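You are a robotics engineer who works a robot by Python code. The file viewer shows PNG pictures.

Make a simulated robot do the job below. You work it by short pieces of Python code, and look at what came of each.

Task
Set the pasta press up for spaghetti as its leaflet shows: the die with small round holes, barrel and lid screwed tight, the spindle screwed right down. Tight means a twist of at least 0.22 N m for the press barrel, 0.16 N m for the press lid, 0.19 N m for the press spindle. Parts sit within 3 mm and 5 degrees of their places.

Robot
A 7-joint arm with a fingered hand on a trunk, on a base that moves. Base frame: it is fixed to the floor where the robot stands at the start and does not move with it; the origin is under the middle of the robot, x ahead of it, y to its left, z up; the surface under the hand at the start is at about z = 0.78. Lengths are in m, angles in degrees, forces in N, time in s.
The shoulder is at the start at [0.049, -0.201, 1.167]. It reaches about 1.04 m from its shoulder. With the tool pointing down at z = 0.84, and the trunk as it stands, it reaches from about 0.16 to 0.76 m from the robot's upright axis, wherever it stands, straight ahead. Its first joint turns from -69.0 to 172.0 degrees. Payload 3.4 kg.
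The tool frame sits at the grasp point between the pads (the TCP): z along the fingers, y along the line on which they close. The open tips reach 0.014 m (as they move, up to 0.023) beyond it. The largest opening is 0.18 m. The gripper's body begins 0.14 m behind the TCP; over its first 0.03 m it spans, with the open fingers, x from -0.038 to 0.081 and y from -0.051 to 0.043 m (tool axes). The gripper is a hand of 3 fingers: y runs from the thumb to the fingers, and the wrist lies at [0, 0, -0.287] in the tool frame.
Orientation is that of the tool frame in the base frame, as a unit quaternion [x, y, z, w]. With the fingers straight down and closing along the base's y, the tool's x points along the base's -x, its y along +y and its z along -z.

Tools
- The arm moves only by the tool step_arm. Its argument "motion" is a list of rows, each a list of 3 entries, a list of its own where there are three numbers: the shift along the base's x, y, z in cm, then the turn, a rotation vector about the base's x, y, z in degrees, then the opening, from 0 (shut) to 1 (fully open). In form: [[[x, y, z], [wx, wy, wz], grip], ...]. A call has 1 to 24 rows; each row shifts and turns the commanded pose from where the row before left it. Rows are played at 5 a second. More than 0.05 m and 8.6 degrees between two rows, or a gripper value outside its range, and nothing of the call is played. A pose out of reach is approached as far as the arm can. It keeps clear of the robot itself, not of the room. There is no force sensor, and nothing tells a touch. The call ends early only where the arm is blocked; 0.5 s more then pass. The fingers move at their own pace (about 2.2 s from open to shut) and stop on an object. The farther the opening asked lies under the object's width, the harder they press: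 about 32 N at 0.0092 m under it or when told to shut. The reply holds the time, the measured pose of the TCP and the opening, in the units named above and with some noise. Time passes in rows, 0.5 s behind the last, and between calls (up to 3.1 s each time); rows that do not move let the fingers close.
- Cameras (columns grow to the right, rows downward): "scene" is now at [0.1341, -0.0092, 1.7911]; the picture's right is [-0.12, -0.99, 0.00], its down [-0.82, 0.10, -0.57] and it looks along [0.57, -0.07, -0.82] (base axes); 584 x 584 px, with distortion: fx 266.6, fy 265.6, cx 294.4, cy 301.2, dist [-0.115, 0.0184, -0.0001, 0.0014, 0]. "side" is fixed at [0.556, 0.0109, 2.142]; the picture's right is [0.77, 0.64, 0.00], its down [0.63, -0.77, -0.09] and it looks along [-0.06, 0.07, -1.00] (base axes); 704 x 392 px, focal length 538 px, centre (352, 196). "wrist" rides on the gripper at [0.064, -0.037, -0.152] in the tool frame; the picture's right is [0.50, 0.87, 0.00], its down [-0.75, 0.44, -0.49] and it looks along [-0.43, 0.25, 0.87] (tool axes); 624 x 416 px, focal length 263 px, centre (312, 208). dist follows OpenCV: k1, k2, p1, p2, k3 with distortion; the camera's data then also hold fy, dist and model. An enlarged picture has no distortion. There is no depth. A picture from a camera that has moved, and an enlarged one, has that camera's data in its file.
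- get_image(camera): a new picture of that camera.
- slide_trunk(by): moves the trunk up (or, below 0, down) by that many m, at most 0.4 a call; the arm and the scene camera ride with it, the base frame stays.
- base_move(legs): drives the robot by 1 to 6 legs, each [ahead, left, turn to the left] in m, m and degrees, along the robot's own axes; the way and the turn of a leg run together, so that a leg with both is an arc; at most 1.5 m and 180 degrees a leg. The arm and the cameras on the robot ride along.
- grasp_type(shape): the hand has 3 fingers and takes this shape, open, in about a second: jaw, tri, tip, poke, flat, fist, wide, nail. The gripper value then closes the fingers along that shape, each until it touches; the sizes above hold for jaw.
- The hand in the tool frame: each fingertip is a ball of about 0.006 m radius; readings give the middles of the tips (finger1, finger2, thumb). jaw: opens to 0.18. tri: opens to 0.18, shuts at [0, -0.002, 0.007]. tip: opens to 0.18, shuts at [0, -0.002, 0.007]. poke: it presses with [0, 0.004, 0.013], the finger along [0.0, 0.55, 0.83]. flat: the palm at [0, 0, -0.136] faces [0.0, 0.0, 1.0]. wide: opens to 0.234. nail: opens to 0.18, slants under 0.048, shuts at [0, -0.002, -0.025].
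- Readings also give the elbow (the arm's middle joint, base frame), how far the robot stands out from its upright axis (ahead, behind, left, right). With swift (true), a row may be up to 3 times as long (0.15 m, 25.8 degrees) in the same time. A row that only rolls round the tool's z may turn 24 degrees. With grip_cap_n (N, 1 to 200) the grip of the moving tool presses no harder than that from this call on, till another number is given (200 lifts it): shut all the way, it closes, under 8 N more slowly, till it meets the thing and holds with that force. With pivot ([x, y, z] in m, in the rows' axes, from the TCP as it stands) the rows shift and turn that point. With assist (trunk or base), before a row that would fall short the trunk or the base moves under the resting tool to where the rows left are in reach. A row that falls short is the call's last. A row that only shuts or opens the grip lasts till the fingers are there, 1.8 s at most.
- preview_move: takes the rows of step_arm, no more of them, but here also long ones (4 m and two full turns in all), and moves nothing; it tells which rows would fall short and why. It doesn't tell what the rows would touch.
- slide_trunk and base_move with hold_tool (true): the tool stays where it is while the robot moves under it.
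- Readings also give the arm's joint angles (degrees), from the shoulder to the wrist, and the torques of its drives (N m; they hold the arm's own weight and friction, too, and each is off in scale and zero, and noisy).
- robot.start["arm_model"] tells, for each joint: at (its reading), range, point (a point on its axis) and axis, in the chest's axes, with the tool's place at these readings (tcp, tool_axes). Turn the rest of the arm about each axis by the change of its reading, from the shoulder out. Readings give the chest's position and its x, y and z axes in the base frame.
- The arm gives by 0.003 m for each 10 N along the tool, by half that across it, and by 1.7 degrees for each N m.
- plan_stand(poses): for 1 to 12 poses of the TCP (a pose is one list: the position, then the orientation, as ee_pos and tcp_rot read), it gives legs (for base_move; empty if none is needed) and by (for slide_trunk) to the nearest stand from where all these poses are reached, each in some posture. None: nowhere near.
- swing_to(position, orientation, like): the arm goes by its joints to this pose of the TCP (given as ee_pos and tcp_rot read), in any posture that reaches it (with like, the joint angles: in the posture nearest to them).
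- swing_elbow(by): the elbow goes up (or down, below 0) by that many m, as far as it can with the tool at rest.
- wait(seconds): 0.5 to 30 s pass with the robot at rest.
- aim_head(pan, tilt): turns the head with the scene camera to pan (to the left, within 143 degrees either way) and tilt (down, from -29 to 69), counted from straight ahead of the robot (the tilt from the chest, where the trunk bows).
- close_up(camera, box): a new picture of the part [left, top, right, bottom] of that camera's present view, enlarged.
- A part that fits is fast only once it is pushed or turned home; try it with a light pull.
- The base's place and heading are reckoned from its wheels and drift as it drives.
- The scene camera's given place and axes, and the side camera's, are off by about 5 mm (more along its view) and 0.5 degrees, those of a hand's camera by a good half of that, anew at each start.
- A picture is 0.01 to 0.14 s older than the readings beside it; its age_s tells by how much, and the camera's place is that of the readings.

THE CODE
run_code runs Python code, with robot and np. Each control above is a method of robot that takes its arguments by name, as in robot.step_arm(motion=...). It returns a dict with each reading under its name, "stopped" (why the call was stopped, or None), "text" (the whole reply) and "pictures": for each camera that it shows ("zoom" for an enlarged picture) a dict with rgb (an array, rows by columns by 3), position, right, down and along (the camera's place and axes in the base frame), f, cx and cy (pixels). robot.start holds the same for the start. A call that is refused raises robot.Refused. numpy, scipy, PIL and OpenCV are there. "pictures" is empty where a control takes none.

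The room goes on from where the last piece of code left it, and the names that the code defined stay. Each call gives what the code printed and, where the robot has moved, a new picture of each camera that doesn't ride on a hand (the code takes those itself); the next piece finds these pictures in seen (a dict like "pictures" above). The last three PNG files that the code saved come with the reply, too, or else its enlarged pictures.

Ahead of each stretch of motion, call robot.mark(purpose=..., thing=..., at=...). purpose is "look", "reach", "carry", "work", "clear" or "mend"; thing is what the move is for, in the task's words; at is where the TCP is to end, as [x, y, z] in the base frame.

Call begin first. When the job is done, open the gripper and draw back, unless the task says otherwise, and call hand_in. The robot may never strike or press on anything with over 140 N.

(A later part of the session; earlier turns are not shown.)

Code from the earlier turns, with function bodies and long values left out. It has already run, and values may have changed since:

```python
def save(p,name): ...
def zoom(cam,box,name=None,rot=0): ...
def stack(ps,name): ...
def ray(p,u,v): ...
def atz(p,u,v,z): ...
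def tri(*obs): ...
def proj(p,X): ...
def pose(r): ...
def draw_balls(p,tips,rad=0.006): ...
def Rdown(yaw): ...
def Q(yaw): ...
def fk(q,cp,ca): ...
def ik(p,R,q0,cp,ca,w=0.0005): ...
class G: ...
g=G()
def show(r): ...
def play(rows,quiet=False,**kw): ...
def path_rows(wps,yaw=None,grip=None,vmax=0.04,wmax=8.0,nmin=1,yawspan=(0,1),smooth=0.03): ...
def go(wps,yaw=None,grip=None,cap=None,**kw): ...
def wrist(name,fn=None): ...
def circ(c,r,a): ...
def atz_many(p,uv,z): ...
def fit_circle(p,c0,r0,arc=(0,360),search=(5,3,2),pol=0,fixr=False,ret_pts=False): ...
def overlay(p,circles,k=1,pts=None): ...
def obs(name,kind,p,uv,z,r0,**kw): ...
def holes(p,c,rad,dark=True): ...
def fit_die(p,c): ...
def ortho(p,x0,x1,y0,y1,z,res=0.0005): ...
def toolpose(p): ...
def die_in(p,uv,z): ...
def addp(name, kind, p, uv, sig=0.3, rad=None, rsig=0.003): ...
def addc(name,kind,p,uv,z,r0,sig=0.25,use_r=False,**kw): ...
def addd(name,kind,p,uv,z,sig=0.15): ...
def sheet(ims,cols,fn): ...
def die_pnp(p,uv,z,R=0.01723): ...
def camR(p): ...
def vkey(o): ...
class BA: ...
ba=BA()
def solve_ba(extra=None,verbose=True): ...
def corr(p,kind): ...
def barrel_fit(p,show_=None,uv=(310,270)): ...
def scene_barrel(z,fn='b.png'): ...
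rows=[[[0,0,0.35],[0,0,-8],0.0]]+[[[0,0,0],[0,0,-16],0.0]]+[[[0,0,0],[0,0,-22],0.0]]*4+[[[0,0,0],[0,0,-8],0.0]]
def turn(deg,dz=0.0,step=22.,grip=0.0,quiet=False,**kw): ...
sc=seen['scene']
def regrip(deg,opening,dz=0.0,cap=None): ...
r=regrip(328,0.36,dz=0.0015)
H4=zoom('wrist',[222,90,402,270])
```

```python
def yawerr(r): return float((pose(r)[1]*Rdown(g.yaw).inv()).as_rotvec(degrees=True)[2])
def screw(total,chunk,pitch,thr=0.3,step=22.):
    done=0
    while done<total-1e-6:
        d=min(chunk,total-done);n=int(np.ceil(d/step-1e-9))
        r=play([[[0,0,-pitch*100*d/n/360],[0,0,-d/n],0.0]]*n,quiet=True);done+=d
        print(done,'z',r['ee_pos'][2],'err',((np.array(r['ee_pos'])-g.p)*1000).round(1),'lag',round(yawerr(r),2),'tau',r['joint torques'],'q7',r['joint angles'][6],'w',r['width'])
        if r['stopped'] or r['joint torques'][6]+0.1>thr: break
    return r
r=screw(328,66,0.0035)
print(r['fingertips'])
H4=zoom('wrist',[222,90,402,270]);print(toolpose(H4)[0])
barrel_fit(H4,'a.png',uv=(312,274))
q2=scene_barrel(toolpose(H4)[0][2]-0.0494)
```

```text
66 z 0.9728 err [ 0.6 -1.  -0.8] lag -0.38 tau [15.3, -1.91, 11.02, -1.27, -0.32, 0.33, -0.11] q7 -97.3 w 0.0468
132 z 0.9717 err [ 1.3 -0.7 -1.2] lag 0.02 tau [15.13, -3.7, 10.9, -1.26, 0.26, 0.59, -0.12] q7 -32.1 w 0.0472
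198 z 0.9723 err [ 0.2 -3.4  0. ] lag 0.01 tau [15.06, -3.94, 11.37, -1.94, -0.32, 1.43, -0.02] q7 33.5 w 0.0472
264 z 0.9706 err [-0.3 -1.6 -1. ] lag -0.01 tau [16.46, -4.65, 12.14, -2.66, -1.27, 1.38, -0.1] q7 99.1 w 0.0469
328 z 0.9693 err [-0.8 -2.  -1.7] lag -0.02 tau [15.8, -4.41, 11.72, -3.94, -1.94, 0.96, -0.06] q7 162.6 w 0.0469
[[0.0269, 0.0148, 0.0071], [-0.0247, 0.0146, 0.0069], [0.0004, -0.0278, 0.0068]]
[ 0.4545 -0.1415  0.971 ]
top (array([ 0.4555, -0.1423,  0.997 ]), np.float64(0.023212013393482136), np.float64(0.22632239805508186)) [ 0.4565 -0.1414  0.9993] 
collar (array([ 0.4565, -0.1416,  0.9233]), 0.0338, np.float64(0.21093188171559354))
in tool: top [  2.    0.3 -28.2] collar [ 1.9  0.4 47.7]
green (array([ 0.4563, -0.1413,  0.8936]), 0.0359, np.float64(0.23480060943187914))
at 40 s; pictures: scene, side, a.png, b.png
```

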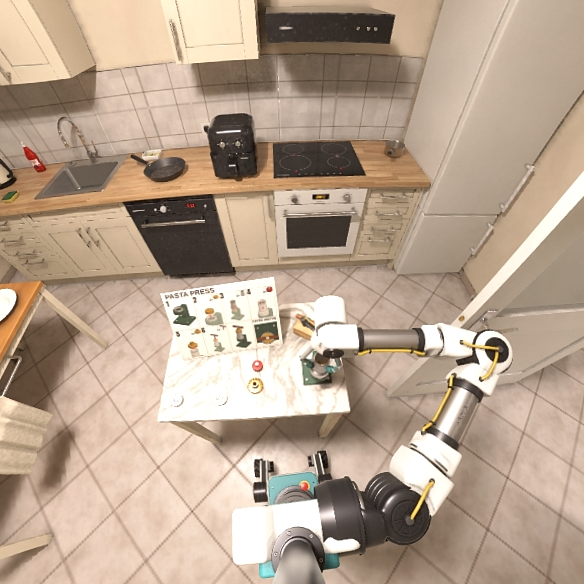

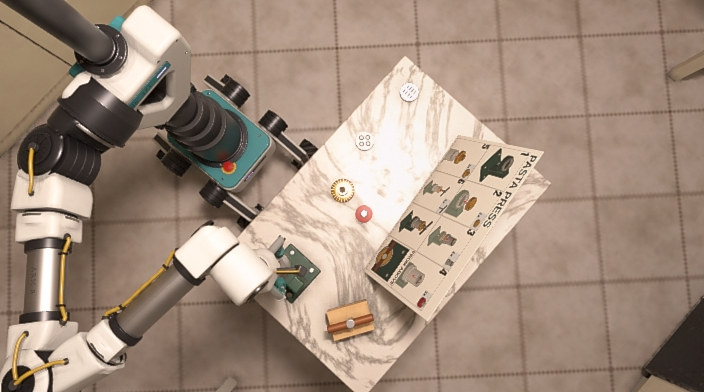

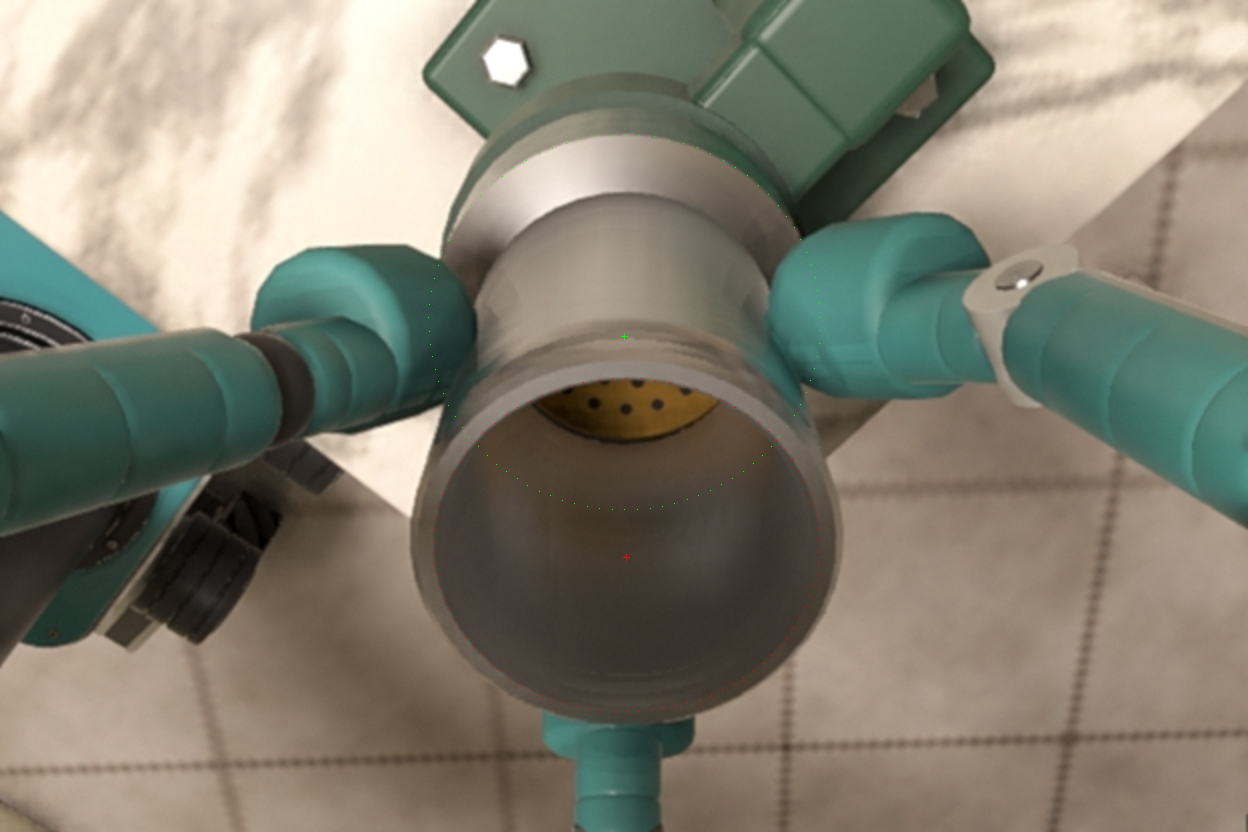

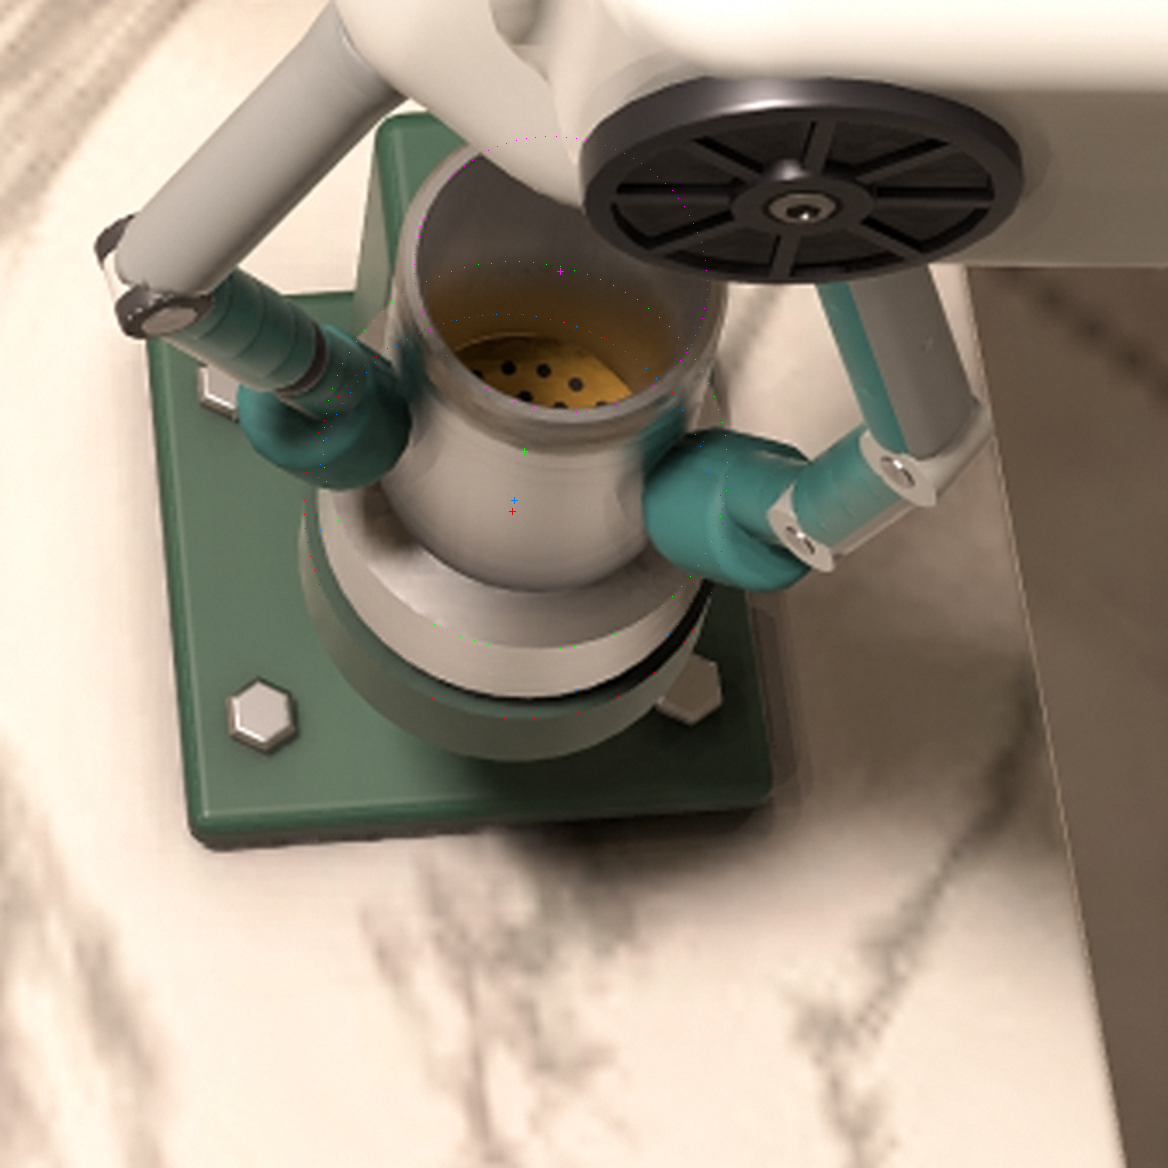

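```python
r=regrip(328,0.35,dz=-0.001)
r=screw(328,55,0.004,step=19)
print(r['fingertips'])
H4=zoom('wrist',[222,90,402,270]);print(toolpose(H4)[0])
barrel_fit(H4,'a.png',uv=(312,274))
q2=scene_barrel(toolpose(H4)[0][2]-0.0494)
```

```text
t 44.8 pos [ 0.4561 -0.1393  0.9701] err mm [ 0.  -0.1  0.1] rot err [0.13 0.09 0.1 ] w 0.0463 stopped None
  q [96.1, 49.1, -74.4, 132.5, 101.4, -101.5, -163.4] tau [15.14, -1.92, 11.05, -2.1, -1.06, 0.2, -0.13]
  tips [[0.0256, 0.015, 0.0072], [-0.0263, 0.0141, 0.0073], [0.0004, -0.0278, 0.0068]]
55 z 0.9701 err [0.3 0.3 0.7] lag -0.18 tau [14.37, -1.19, 9.87, -1.91, 0.0, -0.04, 0.0] q7 -108.6 w 0.0468
110 z 0.969 err [ 2.4 -2.3  0.2] lag -0.2 tau [15.01, -4.13, 11.06, -0.52, 0.3, 0.67, -0.05] q7 -53.6 w 0.0472
165 z 0.9688 err [ 0.9 -3.1  0.6] lag -0.11 tau [15.51, -4.61, 11.99, -1.04, -0.56, 1.68, -0.02] q7 1.0 w 0.0467
220 z 0.967 err [-1.4 -2.7 -0.6] lag -0.01 tau [16.21, -4.6, 11.62, -2.67, -1.14, 1.52, -0.06] q7 55.4 w 0.0469
275 z 0.9679 err [-1.3 -1.   0.9] lag -0.23 tau [15.95, -2.74, 11.78, -3.85, -1.99, 0.87, -0.09] q7 110.4 w 0.0471
328 z 0.9674 err [-0.6 -0.8  1. ] lag 0.1 tau [16.43, -2.19, 11.18, -3.76, -1.43, -0.25, -0.02] q7 162.5 w 0.0462
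[[0.0268, 0.0162, 0.0061], [-0.0253, 0.0159, 0.0069], [-0.0007, -0.0269, 0.0065]]
[ 0.455  -0.1392  0.9666]
top (array([ 0.4556, -0.1413,  0.9926]), np.float64(0.023276590781292385), np.float64(0.18685892885063005)) [ 0.4568 -0.1402  0.9952] 
collar (array([ 0.4567, -0.1405,  0.9192]), 0.0338, np.float64(0.21797479339189785))
in tool: top [  1.5   1.3 -28.6] collar [ 1.6  1.7 47.4]
green (array([ 0.4563, -0.1412,  0.8936]), 0.0359, np.float64(0.22966736674787933))
at 52 s; pictures: scene, side, a.png, b.png
```

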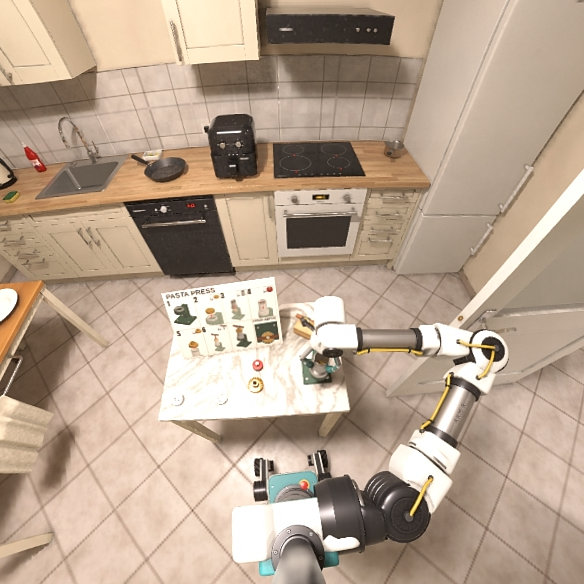

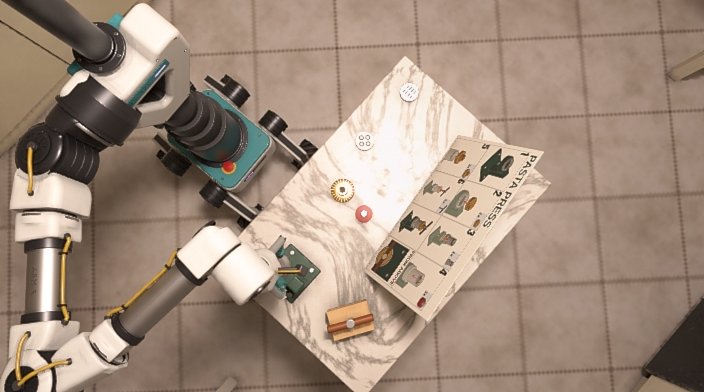

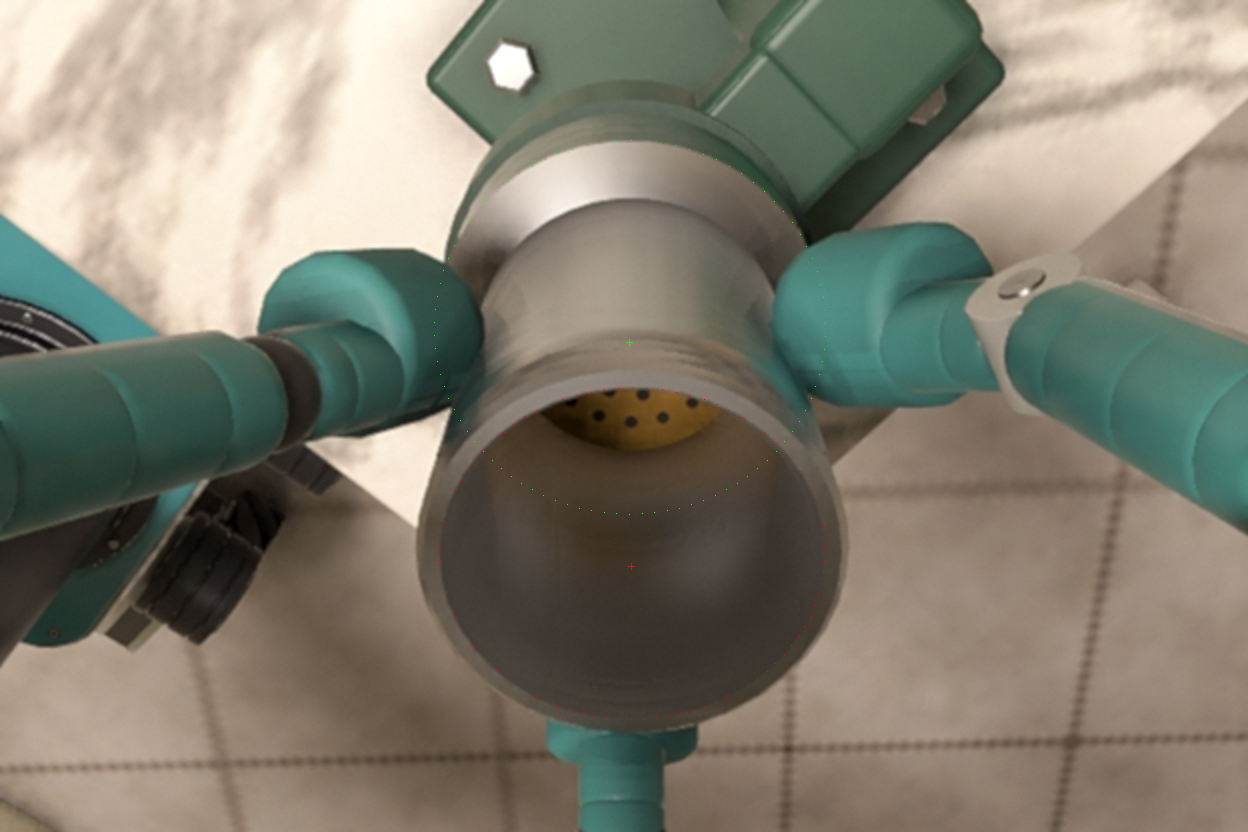

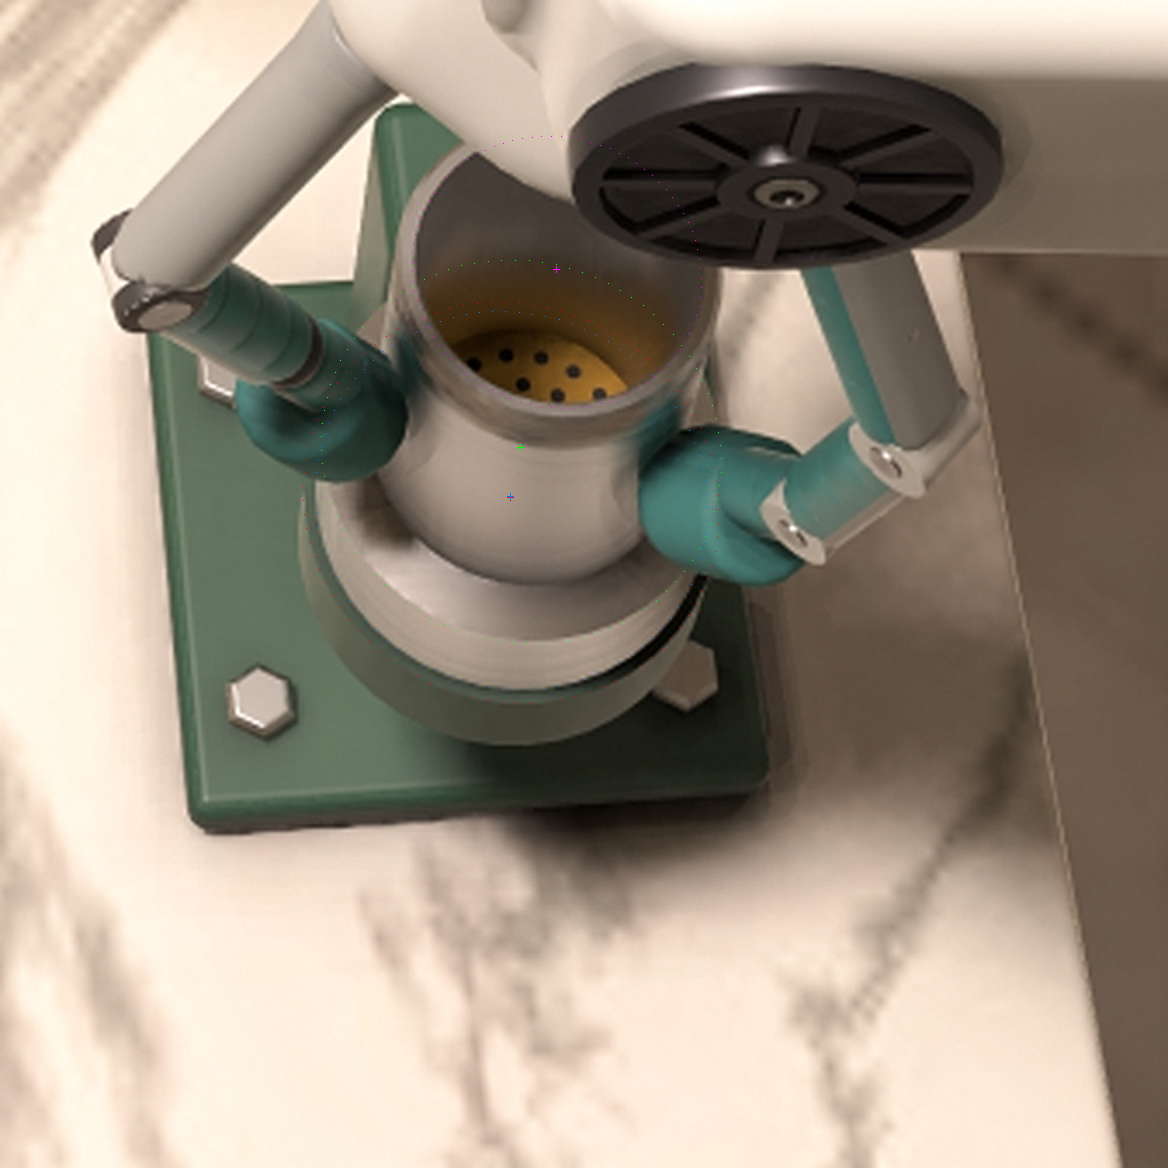

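```python
r=regrip(210,0.35,dz=0.0)
r=screw(210,30,0.003,step=15)
print(r['fingertips'])
H4=zoom('wrist',[222,90,402,270]);print(toolpose(H4)[0])
barrel_fit(H4,'a.png',uv=(312,274))
q2=scene_barrel(toolpose(H4)[0][2]-0.0494)
```

```text
t 56.7 pos [ 0.457  -0.1399  0.9657] err mm [ 0.9 -0.7 -0.7] rot err [0.28 0.23 0.24] w 0.0479 stopped None
  q [99.7, 49.8, -80.3, 132.5, 101.2, -97.6, -46.5] tau [15.24, -2.23, 10.88, -1.94, -0.8, 0.4, -0.15]
  tips [[0.026, 0.0148, 0.0066], [-0.0245, 0.014, 0.0069], [-0.0005, -0.0303, 0.0065]]
30 z 0.9654 err [ 1.1 -1.1 -0.7] lag 0.1 tau [16.05, -3.93, 11.2, -1.68, -0.49, 0.49, -0.03] q7 -16.3 w 0.0478
60 z 0.9659 err [ 2.2 -1.6  0. ] lag -0.04 tau [15.43, -2.61, 10.79, -0.65, 0.2, 0.5, -0.06] q7 13.5 w 0.0478
90 z 0.9658 err [ 2.2 -1.6  0.2] lag 0.46 tau [14.94, -3.85, 11.01, -1.95, 0.05, 0.93, 0.13] q7 43.1 w 0.0473
120 z 0.9657 err [-0.6  1.1  0.3] lag 0.87 tau [16.21, -2.06, 11.2, -3.25, -0.82, -0.46, 0.33] q7 72.7 w 0.0469
[[0.0249, 0.0084, 0.0075], [-0.0232, 0.0208, 0.0069], [-0.0005, -0.0303, 0.0065]]
[ 0.4555 -0.1409  0.9651]
top (array([ 0.4558, -0.1418,  0.9911]), np.float64(0.023494744714740987), np.float64(1.0650047886457814)) [ 0.4543 -0.1401  0.9948] 
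collar (array([ 0.4526, -0.1391,  0.9188]), 0.0338, np.float64(0.173774084573875))
in tool: top [  0.9  -0.9 -29.8] collar [ 2.4 -2.6 46.2]
green (array([ 0.4563, -0.1412,  0.8936]), 0.0359, np.float64(0.23437429109284869))
at 61 s; pictures: scene, side, a.png, b.png
```

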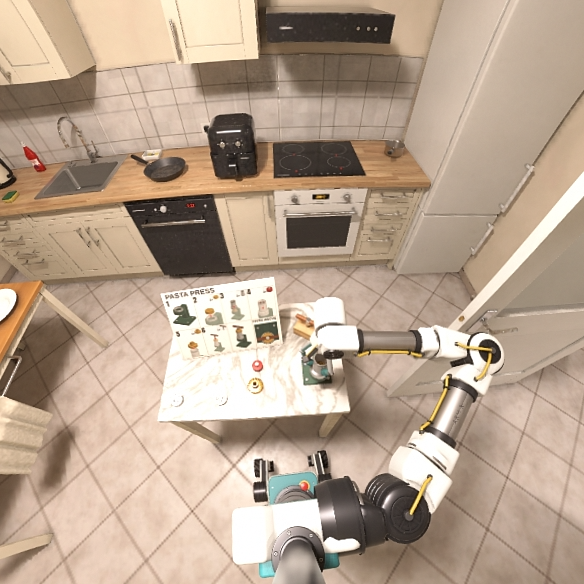

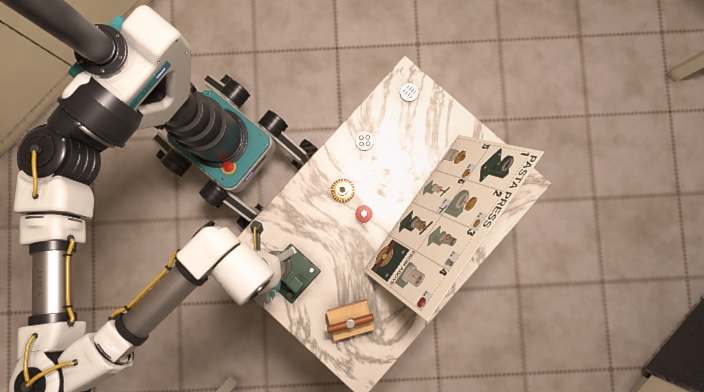

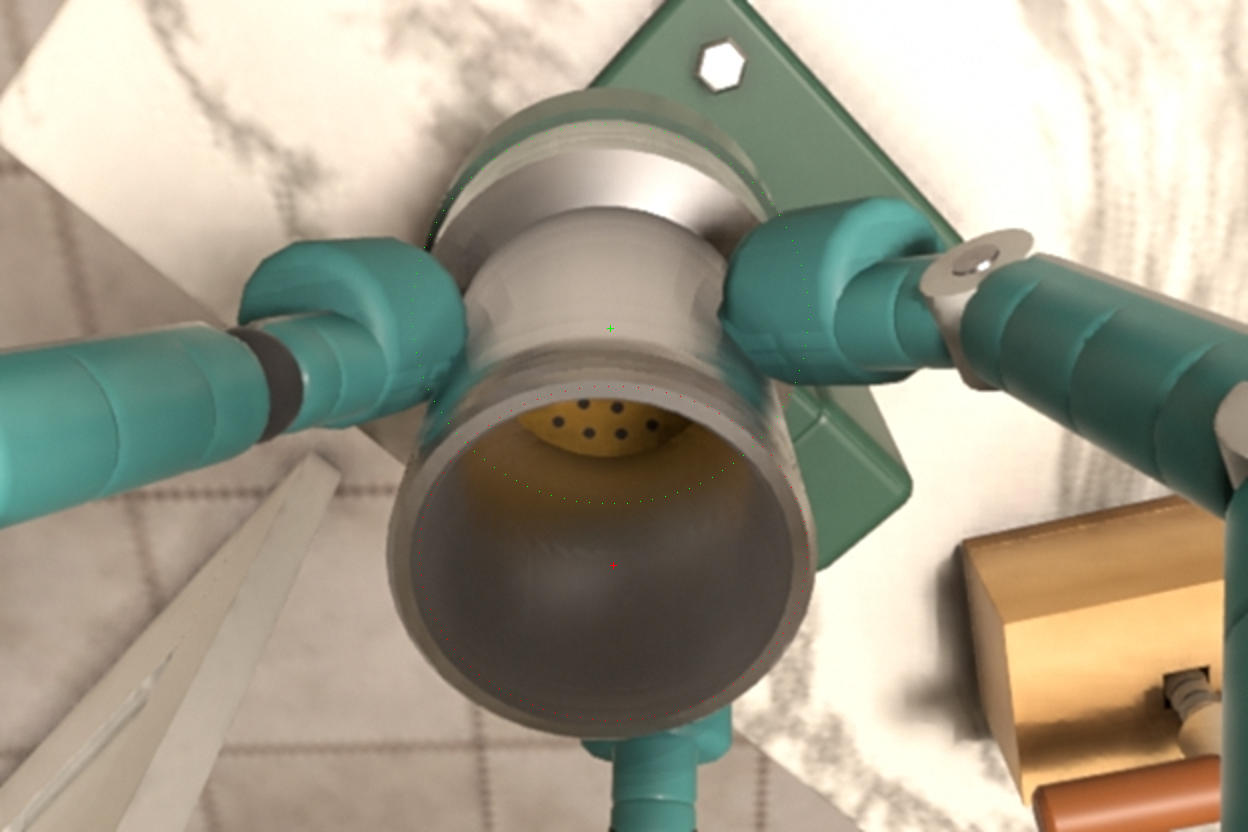

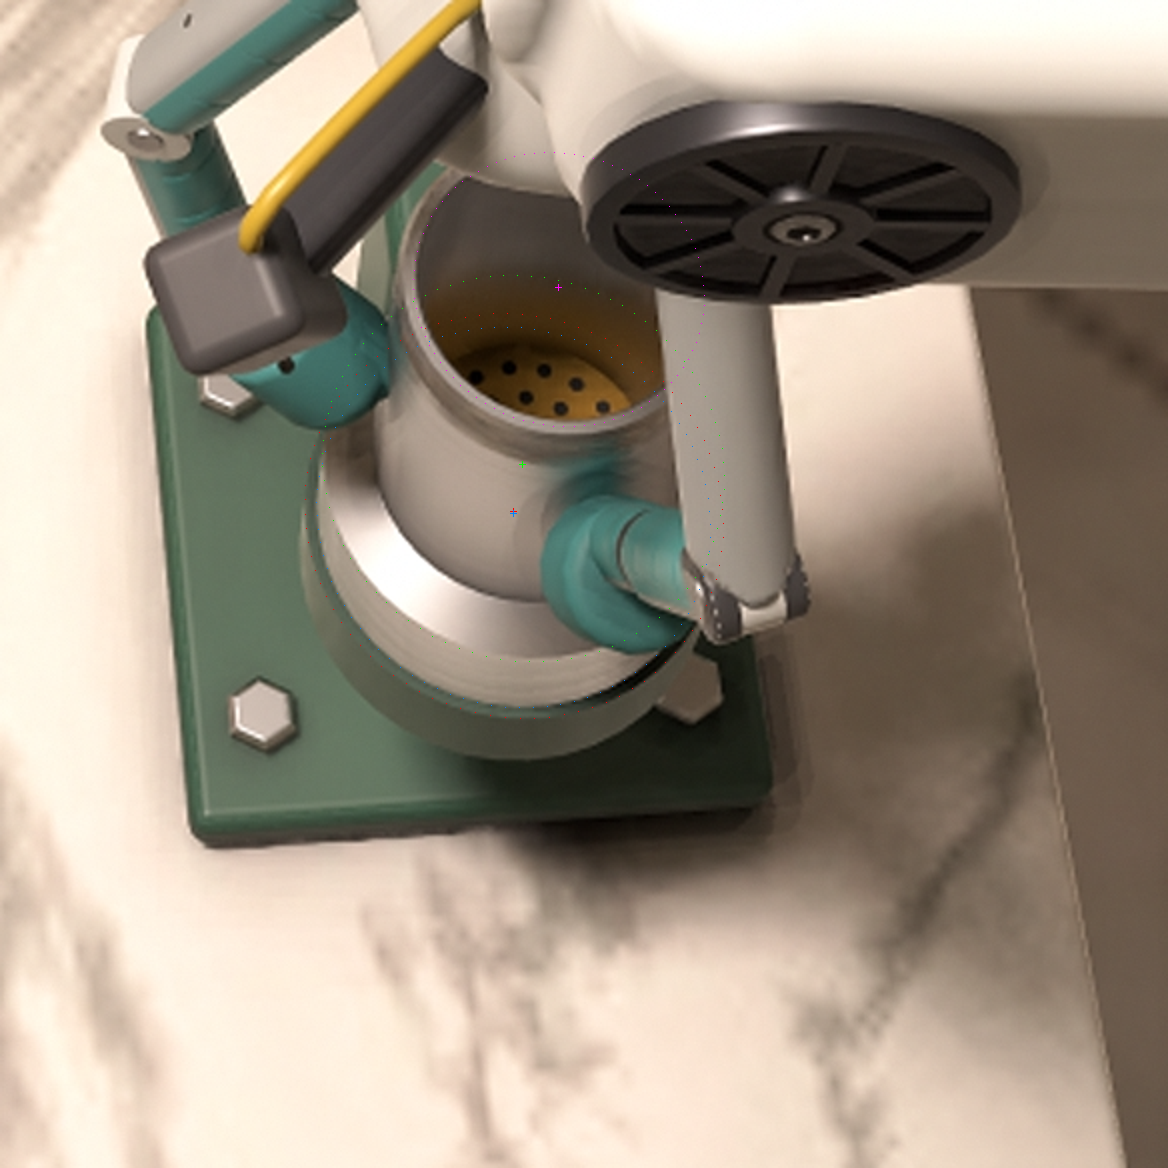

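```python
robot.mark(purpose='clear',thing='press barrel',at=[0.456,-0.139,1.02])
play([[[0,0,0],[0,0,0],0.37]],quiet=True)
robot.mark(purpose='reach',thing='plunger',at=[0.5350,0.0862,0.8195])
rows=path_rows([[0.4561,-0.1392,1.045],[0.535,0.0862,0.93],[0.535,0.0862,0.8195]],yaw=35,grip=0.37,smooth=0.04,wmax=8.4,vmax=0.036)
cum=g.p+np.cumsum([r_[0] for r_ in rows],axis=0)/100
for r_,c in zip(rows,cum):
    if c[1]>-0.08: r_[2]=0.22
print(cum)
r=play(rows)
K1=zoom('wrist',[247,120,377,250],'a.png');print(toolpose(K1)[0])
q=corr(K1,'wrist');a=fit_circle(q,ba.P['plk'],0.007,search=(8,3,2));print(a);b=fit_circle(q,ba.P['pld'],0.0212,search=(8,3,2));print(b)
S11=zoom('side',[245,232,325,304],'b.png')
```

```text
[[ 0.4561 -0.1392  0.9758]
 [ 0.4561 -0.1392  0.9983]
 [ 0.4575 -0.1351  1.0274]
 [ 0.4666 -0.1092  1.0294]
 [ 0.4755 -0.0837  1.0167]
 [ 0.4844 -0.0583  1.0037]
 [ 0.4933 -0.0328  0.9907]
 [ 0.5022 -0.0074  0.9777]
 [ 0.5112  0.0181  0.9648]
 [ 0.5201  0.0435  0.9518]
 [ 0.5285  0.0677  0.9366]
 [ 0.5339  0.083   0.9119]
 [ 0.535   0.0862  0.8823]
 [ 0.535   0.0862  0.8524]
 [ 0.535   0.0862  0.83  ]
 [ 0.535   0.0862  0.8195]]
t 65.6 pos [0.5364 0.0848 0.8195] err mm [ 1.4 -1.4  0. ] rot err [-0.11 -0.03  0.28] w 0.0395 stopped None
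  q [90.4, 14.1, -94.3, 102.7, 84.1, -85.9, -36.2] tau [19.97, -1.38, 12.44, -0.5, -0.98, 0.37, -0.16]
  tips [[0.0232, 0.013, 0.0072], [-0.0233, 0.0122, 0.007], [-0.0001, -0.0261, 0.0073]]
[0.5346 0.0861 0.8201]
(array([0.5346, 0.0859, 0.8194]), np.float64(0.0068844991915953625), np.float64(0.2696622040173337))
(array([0.5344, 0.0854, 0.804 ]), np.float64(0.02107119342375563), np.float64(0.2562364344859446))
at 66 s; pictures: scene, side, a.png, b.png
```

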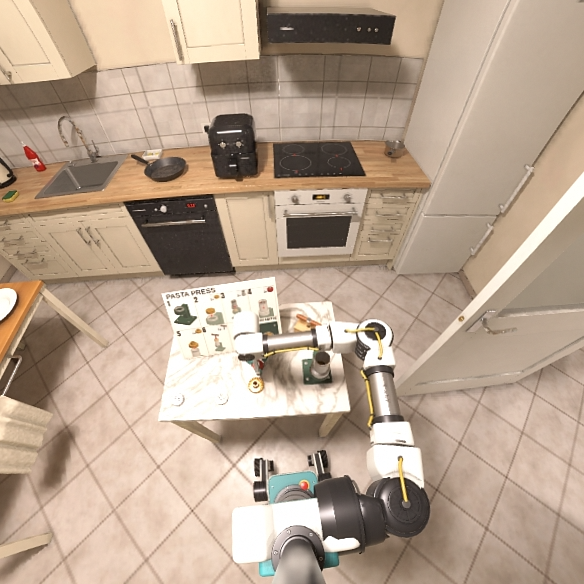

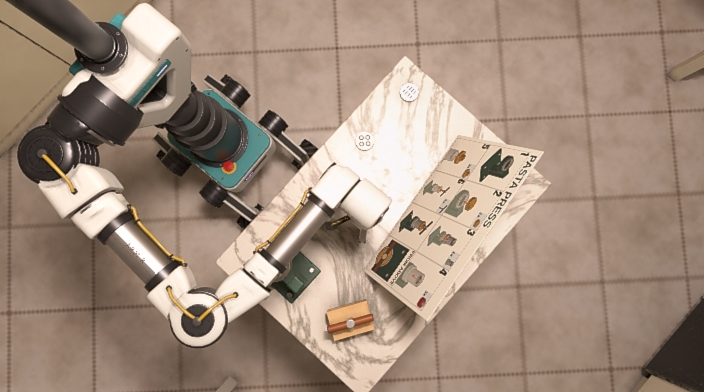

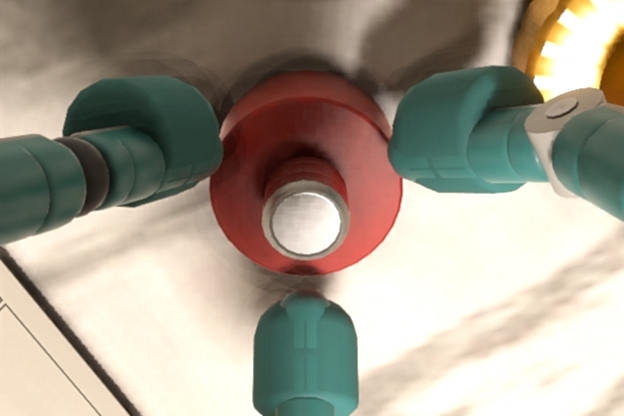

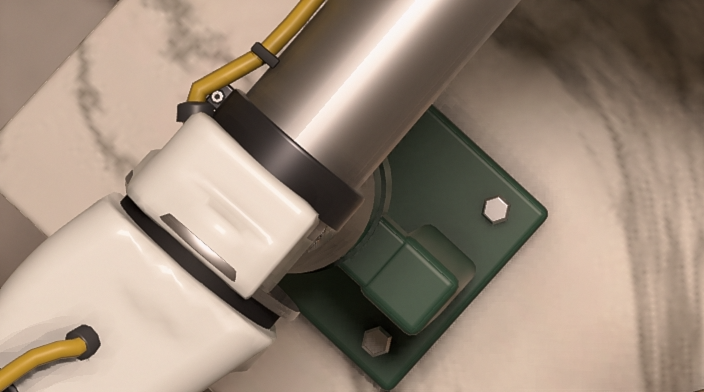

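```python
r=play([[[0,0,0],[0,0,0],0.0]],grip_cap_n=12)
def plunger_fit(fn=None):
    p=zoom('wrist',[247,120,377,250]);q=corr(p,'wrist');Pt,Rt=toolpose(p);o=q['position']
    a=fit_circle(q,Pt+[0,0,-0.0007],0.007,search=(10,3,2));b=fit_circle(q,Pt+[0,0,-0.0161],0.0211,search=(8,3,2))
    print('knob',a,'\ndisc',b,'\nin tool',(Rt.T@(a[0]-Pt)*1000).round(1),(Rt.T@(b[0]-Pt)*1000).round(1))
    if fn: overlay(q,[a[:2],b[:2]],2).save(fn)
    return q,a,b
plunger_fit()
if 0.010<r['width']<0.02:
    robot.mark(purpose='carry',thing='plunger',at=[0.456,-0.140,1.009])
    r=go([[0.533,0.08,0.93],[0.49,-0.04,1.055],[0.4563,-0.1398,1.05]],yaw=150,yawspan=(0.04,1),smooth=0.06,wmax=8.4)
    q,a,b=plunger_fit('a.png')
    G2=zoom('scene',[297,340,347,390],'b.png')
```

```text
t 67.2 pos [0.5366 0.0846 0.8194] err mm [ 1.6 -1.6 -0.1] rot err [-0.03  0.11  0.02] w 0.0132 stopped None
  q [90.4, 14.1, -94.3, 102.6, 84.1, -85.9, -36.2] tau [20.65, -1.62, 11.98, -0.38, -1.09, 0.26, -0.16]
  tips [[0.0114, 0.007, 0.0082], [-0.0108, 0.0073, 0.0072], [0.0, -0.0116, 0.0062]]
knob (array([0.5338, 0.0866, 0.8194]), np.float64(0.006898782500416332), np.float64(0.28741797323161866)) 
disc (array([0.5337, 0.0859, 0.804 ]), np.float64(0.021043566628593316), np.float64(0.2637213777230079)) 
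in tool [0.4 1.1 0.7] [ 0.8  0.6 16.1]
t 71.1 pos [ 0.4557 -0.1402  1.0499] err mm [-0.6 -0.4 -0.1] rot err [0.17 0.19 0.09] w 0.0135 stopped None
  q [109.5, 48.0, -76.5, 127.6, 112.8, -102.8, -156.6] tau [15.06, -3.9, 10.88, -4.37, -1.01, 0.22, -0.18]
  tips [[0.0114, 0.007, 0.0082], [-0.0108, 0.0073, 0.0072], [-0.0001, -0.011, 0.0058]]
knob (array([ 0.4534, -0.1411,  1.0498]), np.float64(0.007302262108216069), np.float64(0.5243502877193342)) 
disc (array([ 0.4537, -0.1412,  1.0344]), np.float64(0.02111249608220176), np.float64(0.4932709705469645)) 
in tool [0.4 0.5 0.7] [ 0.7  0.4 16.1]
at 71 s; pictures: scene, side, a.png, b.png
```

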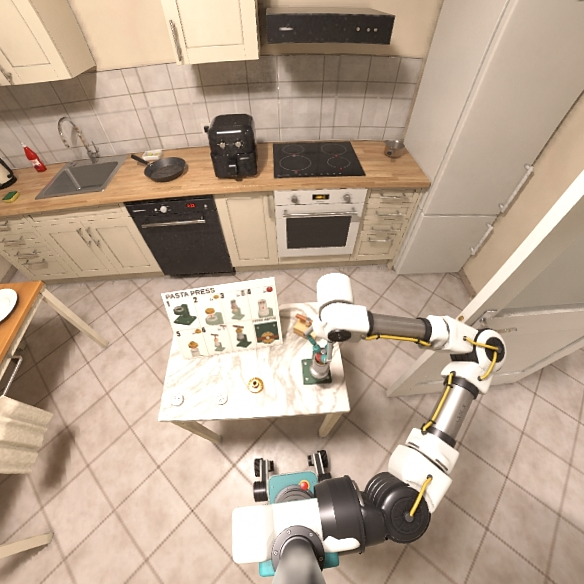

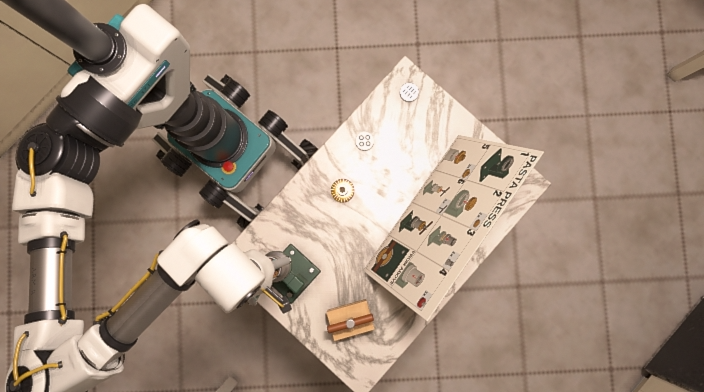

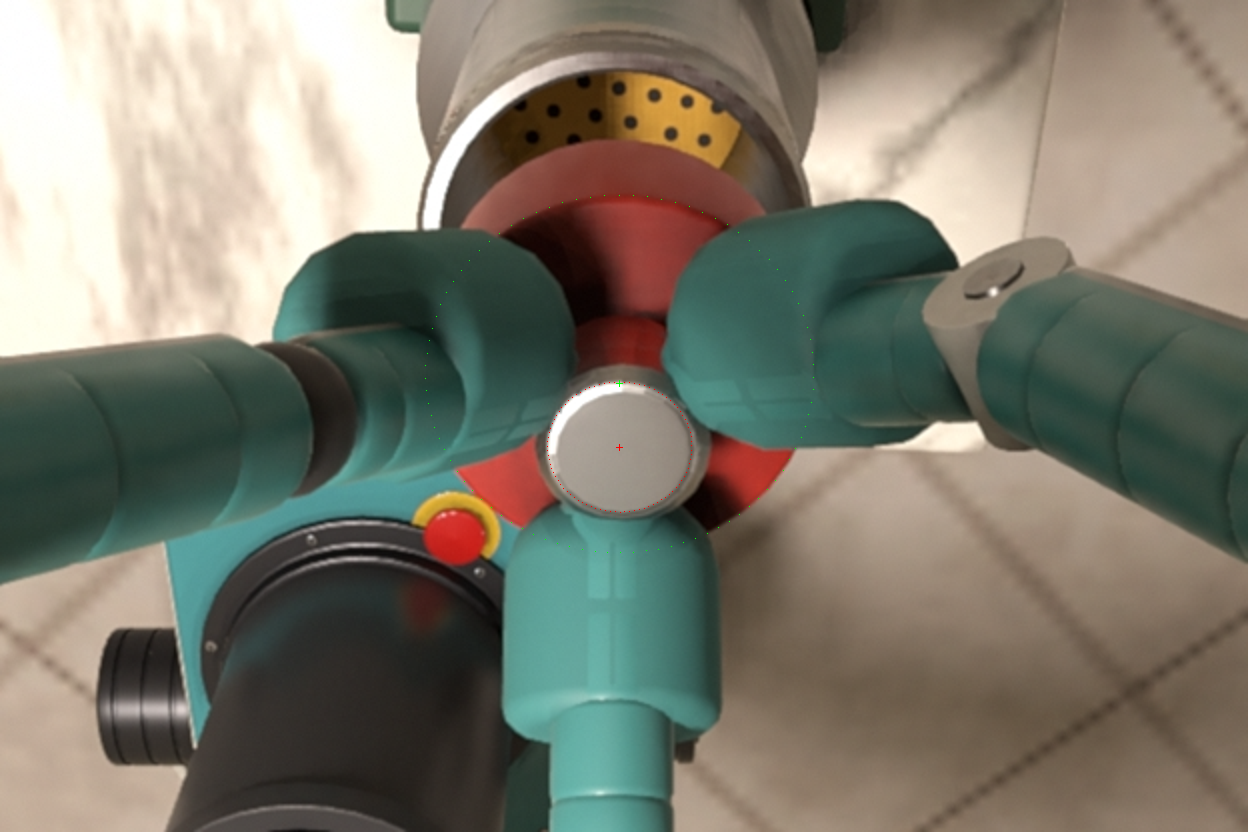

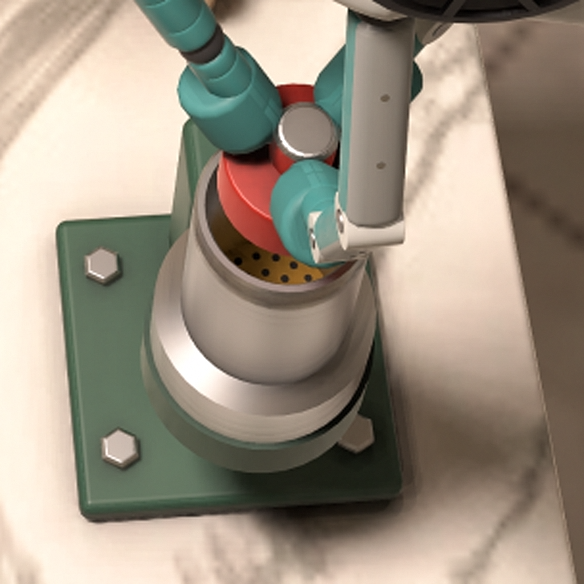

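```python
m=fit_circle(q,[0.4548,-0.1405,0.9928],0.0228,arc=(-80,80),search=(6,3,2),pol=1);print('mouth',m, q['position']+(m[0]-q['position'])*0.0228/m[1])
m2=fit_circle(q,m[0],0.0228,arc=(-80,80),search=(3,2),pol=1,fixr=True);print(m2)
pb=fit_circle(q,b[0]-[0,0,0.02],0.0211,arc=(-50,50),search=(4,2,2),fixr=True);print('pl bottom',pb)
overlay(q,[m[:2],pb[:2]],2).save('a.png')
q2=corr(G2,'scene')
m3=fit_circle(q2,[0.4563,-0.1413,0.9928],0.0228,arc=(60,210),search=(4,2,2),fixr=True,pol=1);print('mouth',m3)
k3=fit_circle(q2,[0.455,-0.142,1.0498],0.007,search=(5,2,2));print('knob',k3)
d3=fit_circle(q2,[0.455,-0.142,1.0344],0.0211,arc=(70,150),search=(4,2,2),fixr=True);print('disc',d3)
overlay(q2,[m3[:2],k3[:2],d3[:2]],2).save('b.png')
```

```text
mouth (array([ 0.4541, -0.1411,  0.9928]), np.float64(0.023561486998091484), np.float64(0.24813006969825457)) [ 0.4565 -0.1411  0.9996]
(array([ 0.4549, -0.1408,  0.9928]), 0.0228, np.float64(0.2928909078867967))
pl bottom (array([ 0.4539, -0.1409,  1.0144]), 0.0211, np.float64(0.23056745089409847))
mouth (array([ 0.4568, -0.1418,  0.9928]), 0.0228, np.float64(0.2494079315517602))
knob (array([ 0.4546, -0.1423,  1.0498]), np.float64(0.0072118080104880775), np.float64(0.5077071612105739))
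disc (array([ 0.4549, -0.1427,  1.0344]), 0.0211, np.float64(0.20413948914619864))
at 71 s; pictures: a.png, b.png
```

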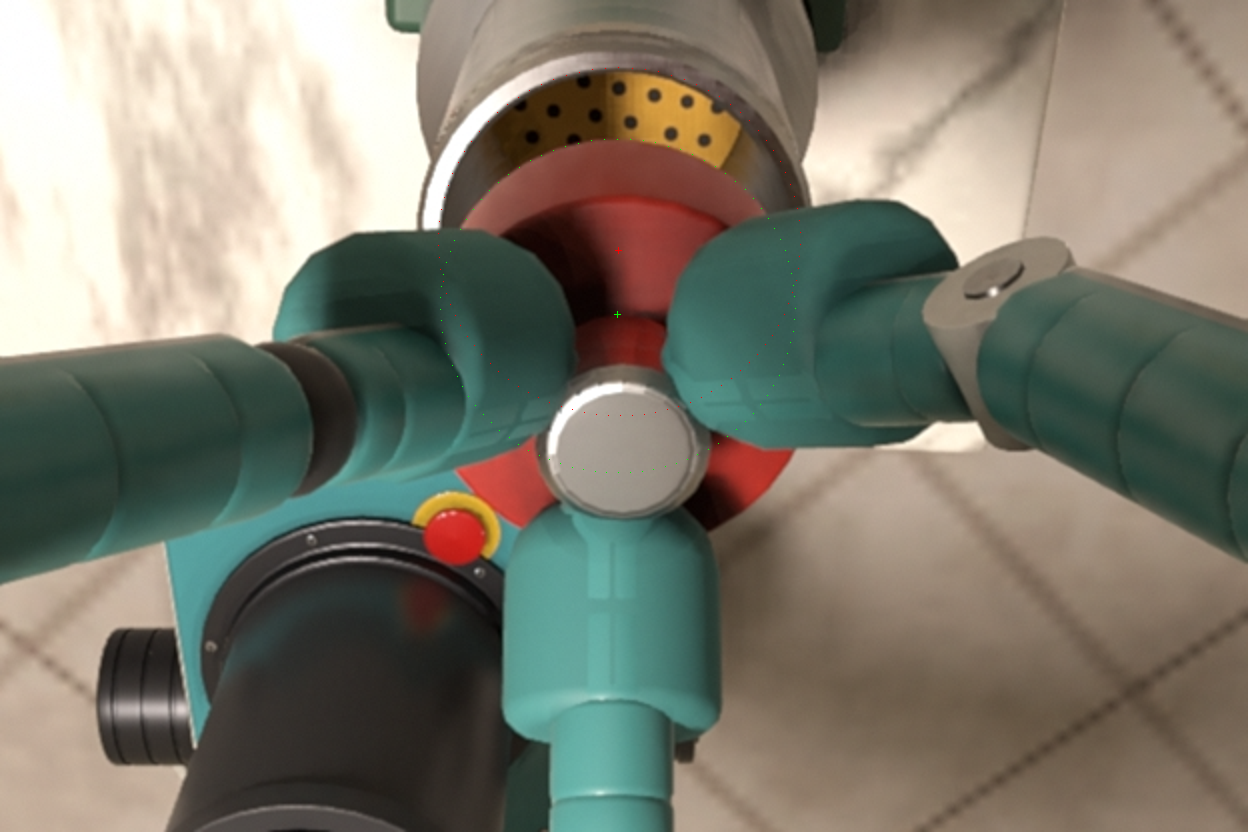

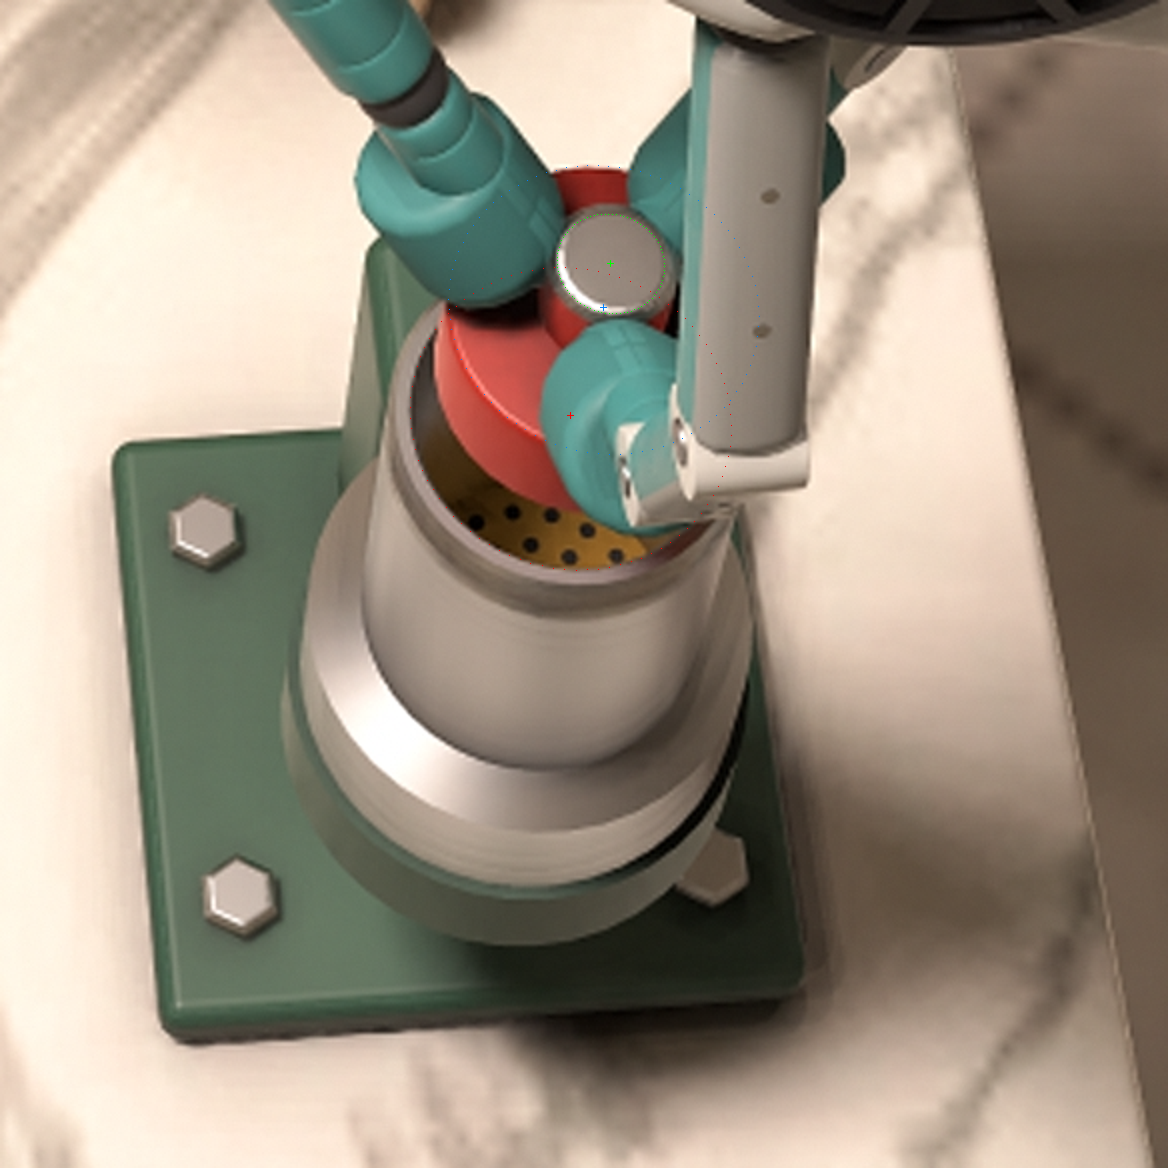

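```python
r=go([[0.4577,-0.1393,1.036],[0.4577,-0.1393,1.0095]],vmax=0.008,smooth=0.005)
q,a,b=plunger_fit('a.png')
G2=zoom('scene',[297,340,347,390],'b.png')
```

```text
t 73.0 pos [ 0.4557 -0.1405  1.0106] err mm [-2.  -1.2  1.1] rot err [ 0.06  0.22 -0.02] w 0.0136 stopped None
  q [105.3, 48.9, -78.4, 130.2, 107.7, -100.3, -156.3] tau [15.19, -2.02, 11.04, -2.8, -1.17, 0.39, -0.06]
  tips [[0.0114, 0.007, 0.0082], [-0.0108, 0.0073, 0.0072], [-0.0004, -0.0109, 0.0069]]
knob (array([ 0.4555, -0.142 ,  1.01  ]), np.float64(0.00729954162403797), np.float64(0.43318824008862145)) 
disc (array([ 0.455 , -0.1417,  0.9946]), np.float64(0.021771794300371412), np.float64(0.5835049000978418)) 
in tool [0.5 0.4 0.7] [-0.1  0.4 16.1]
at 73 s; pictures: scene, side, a.png, b.png
```

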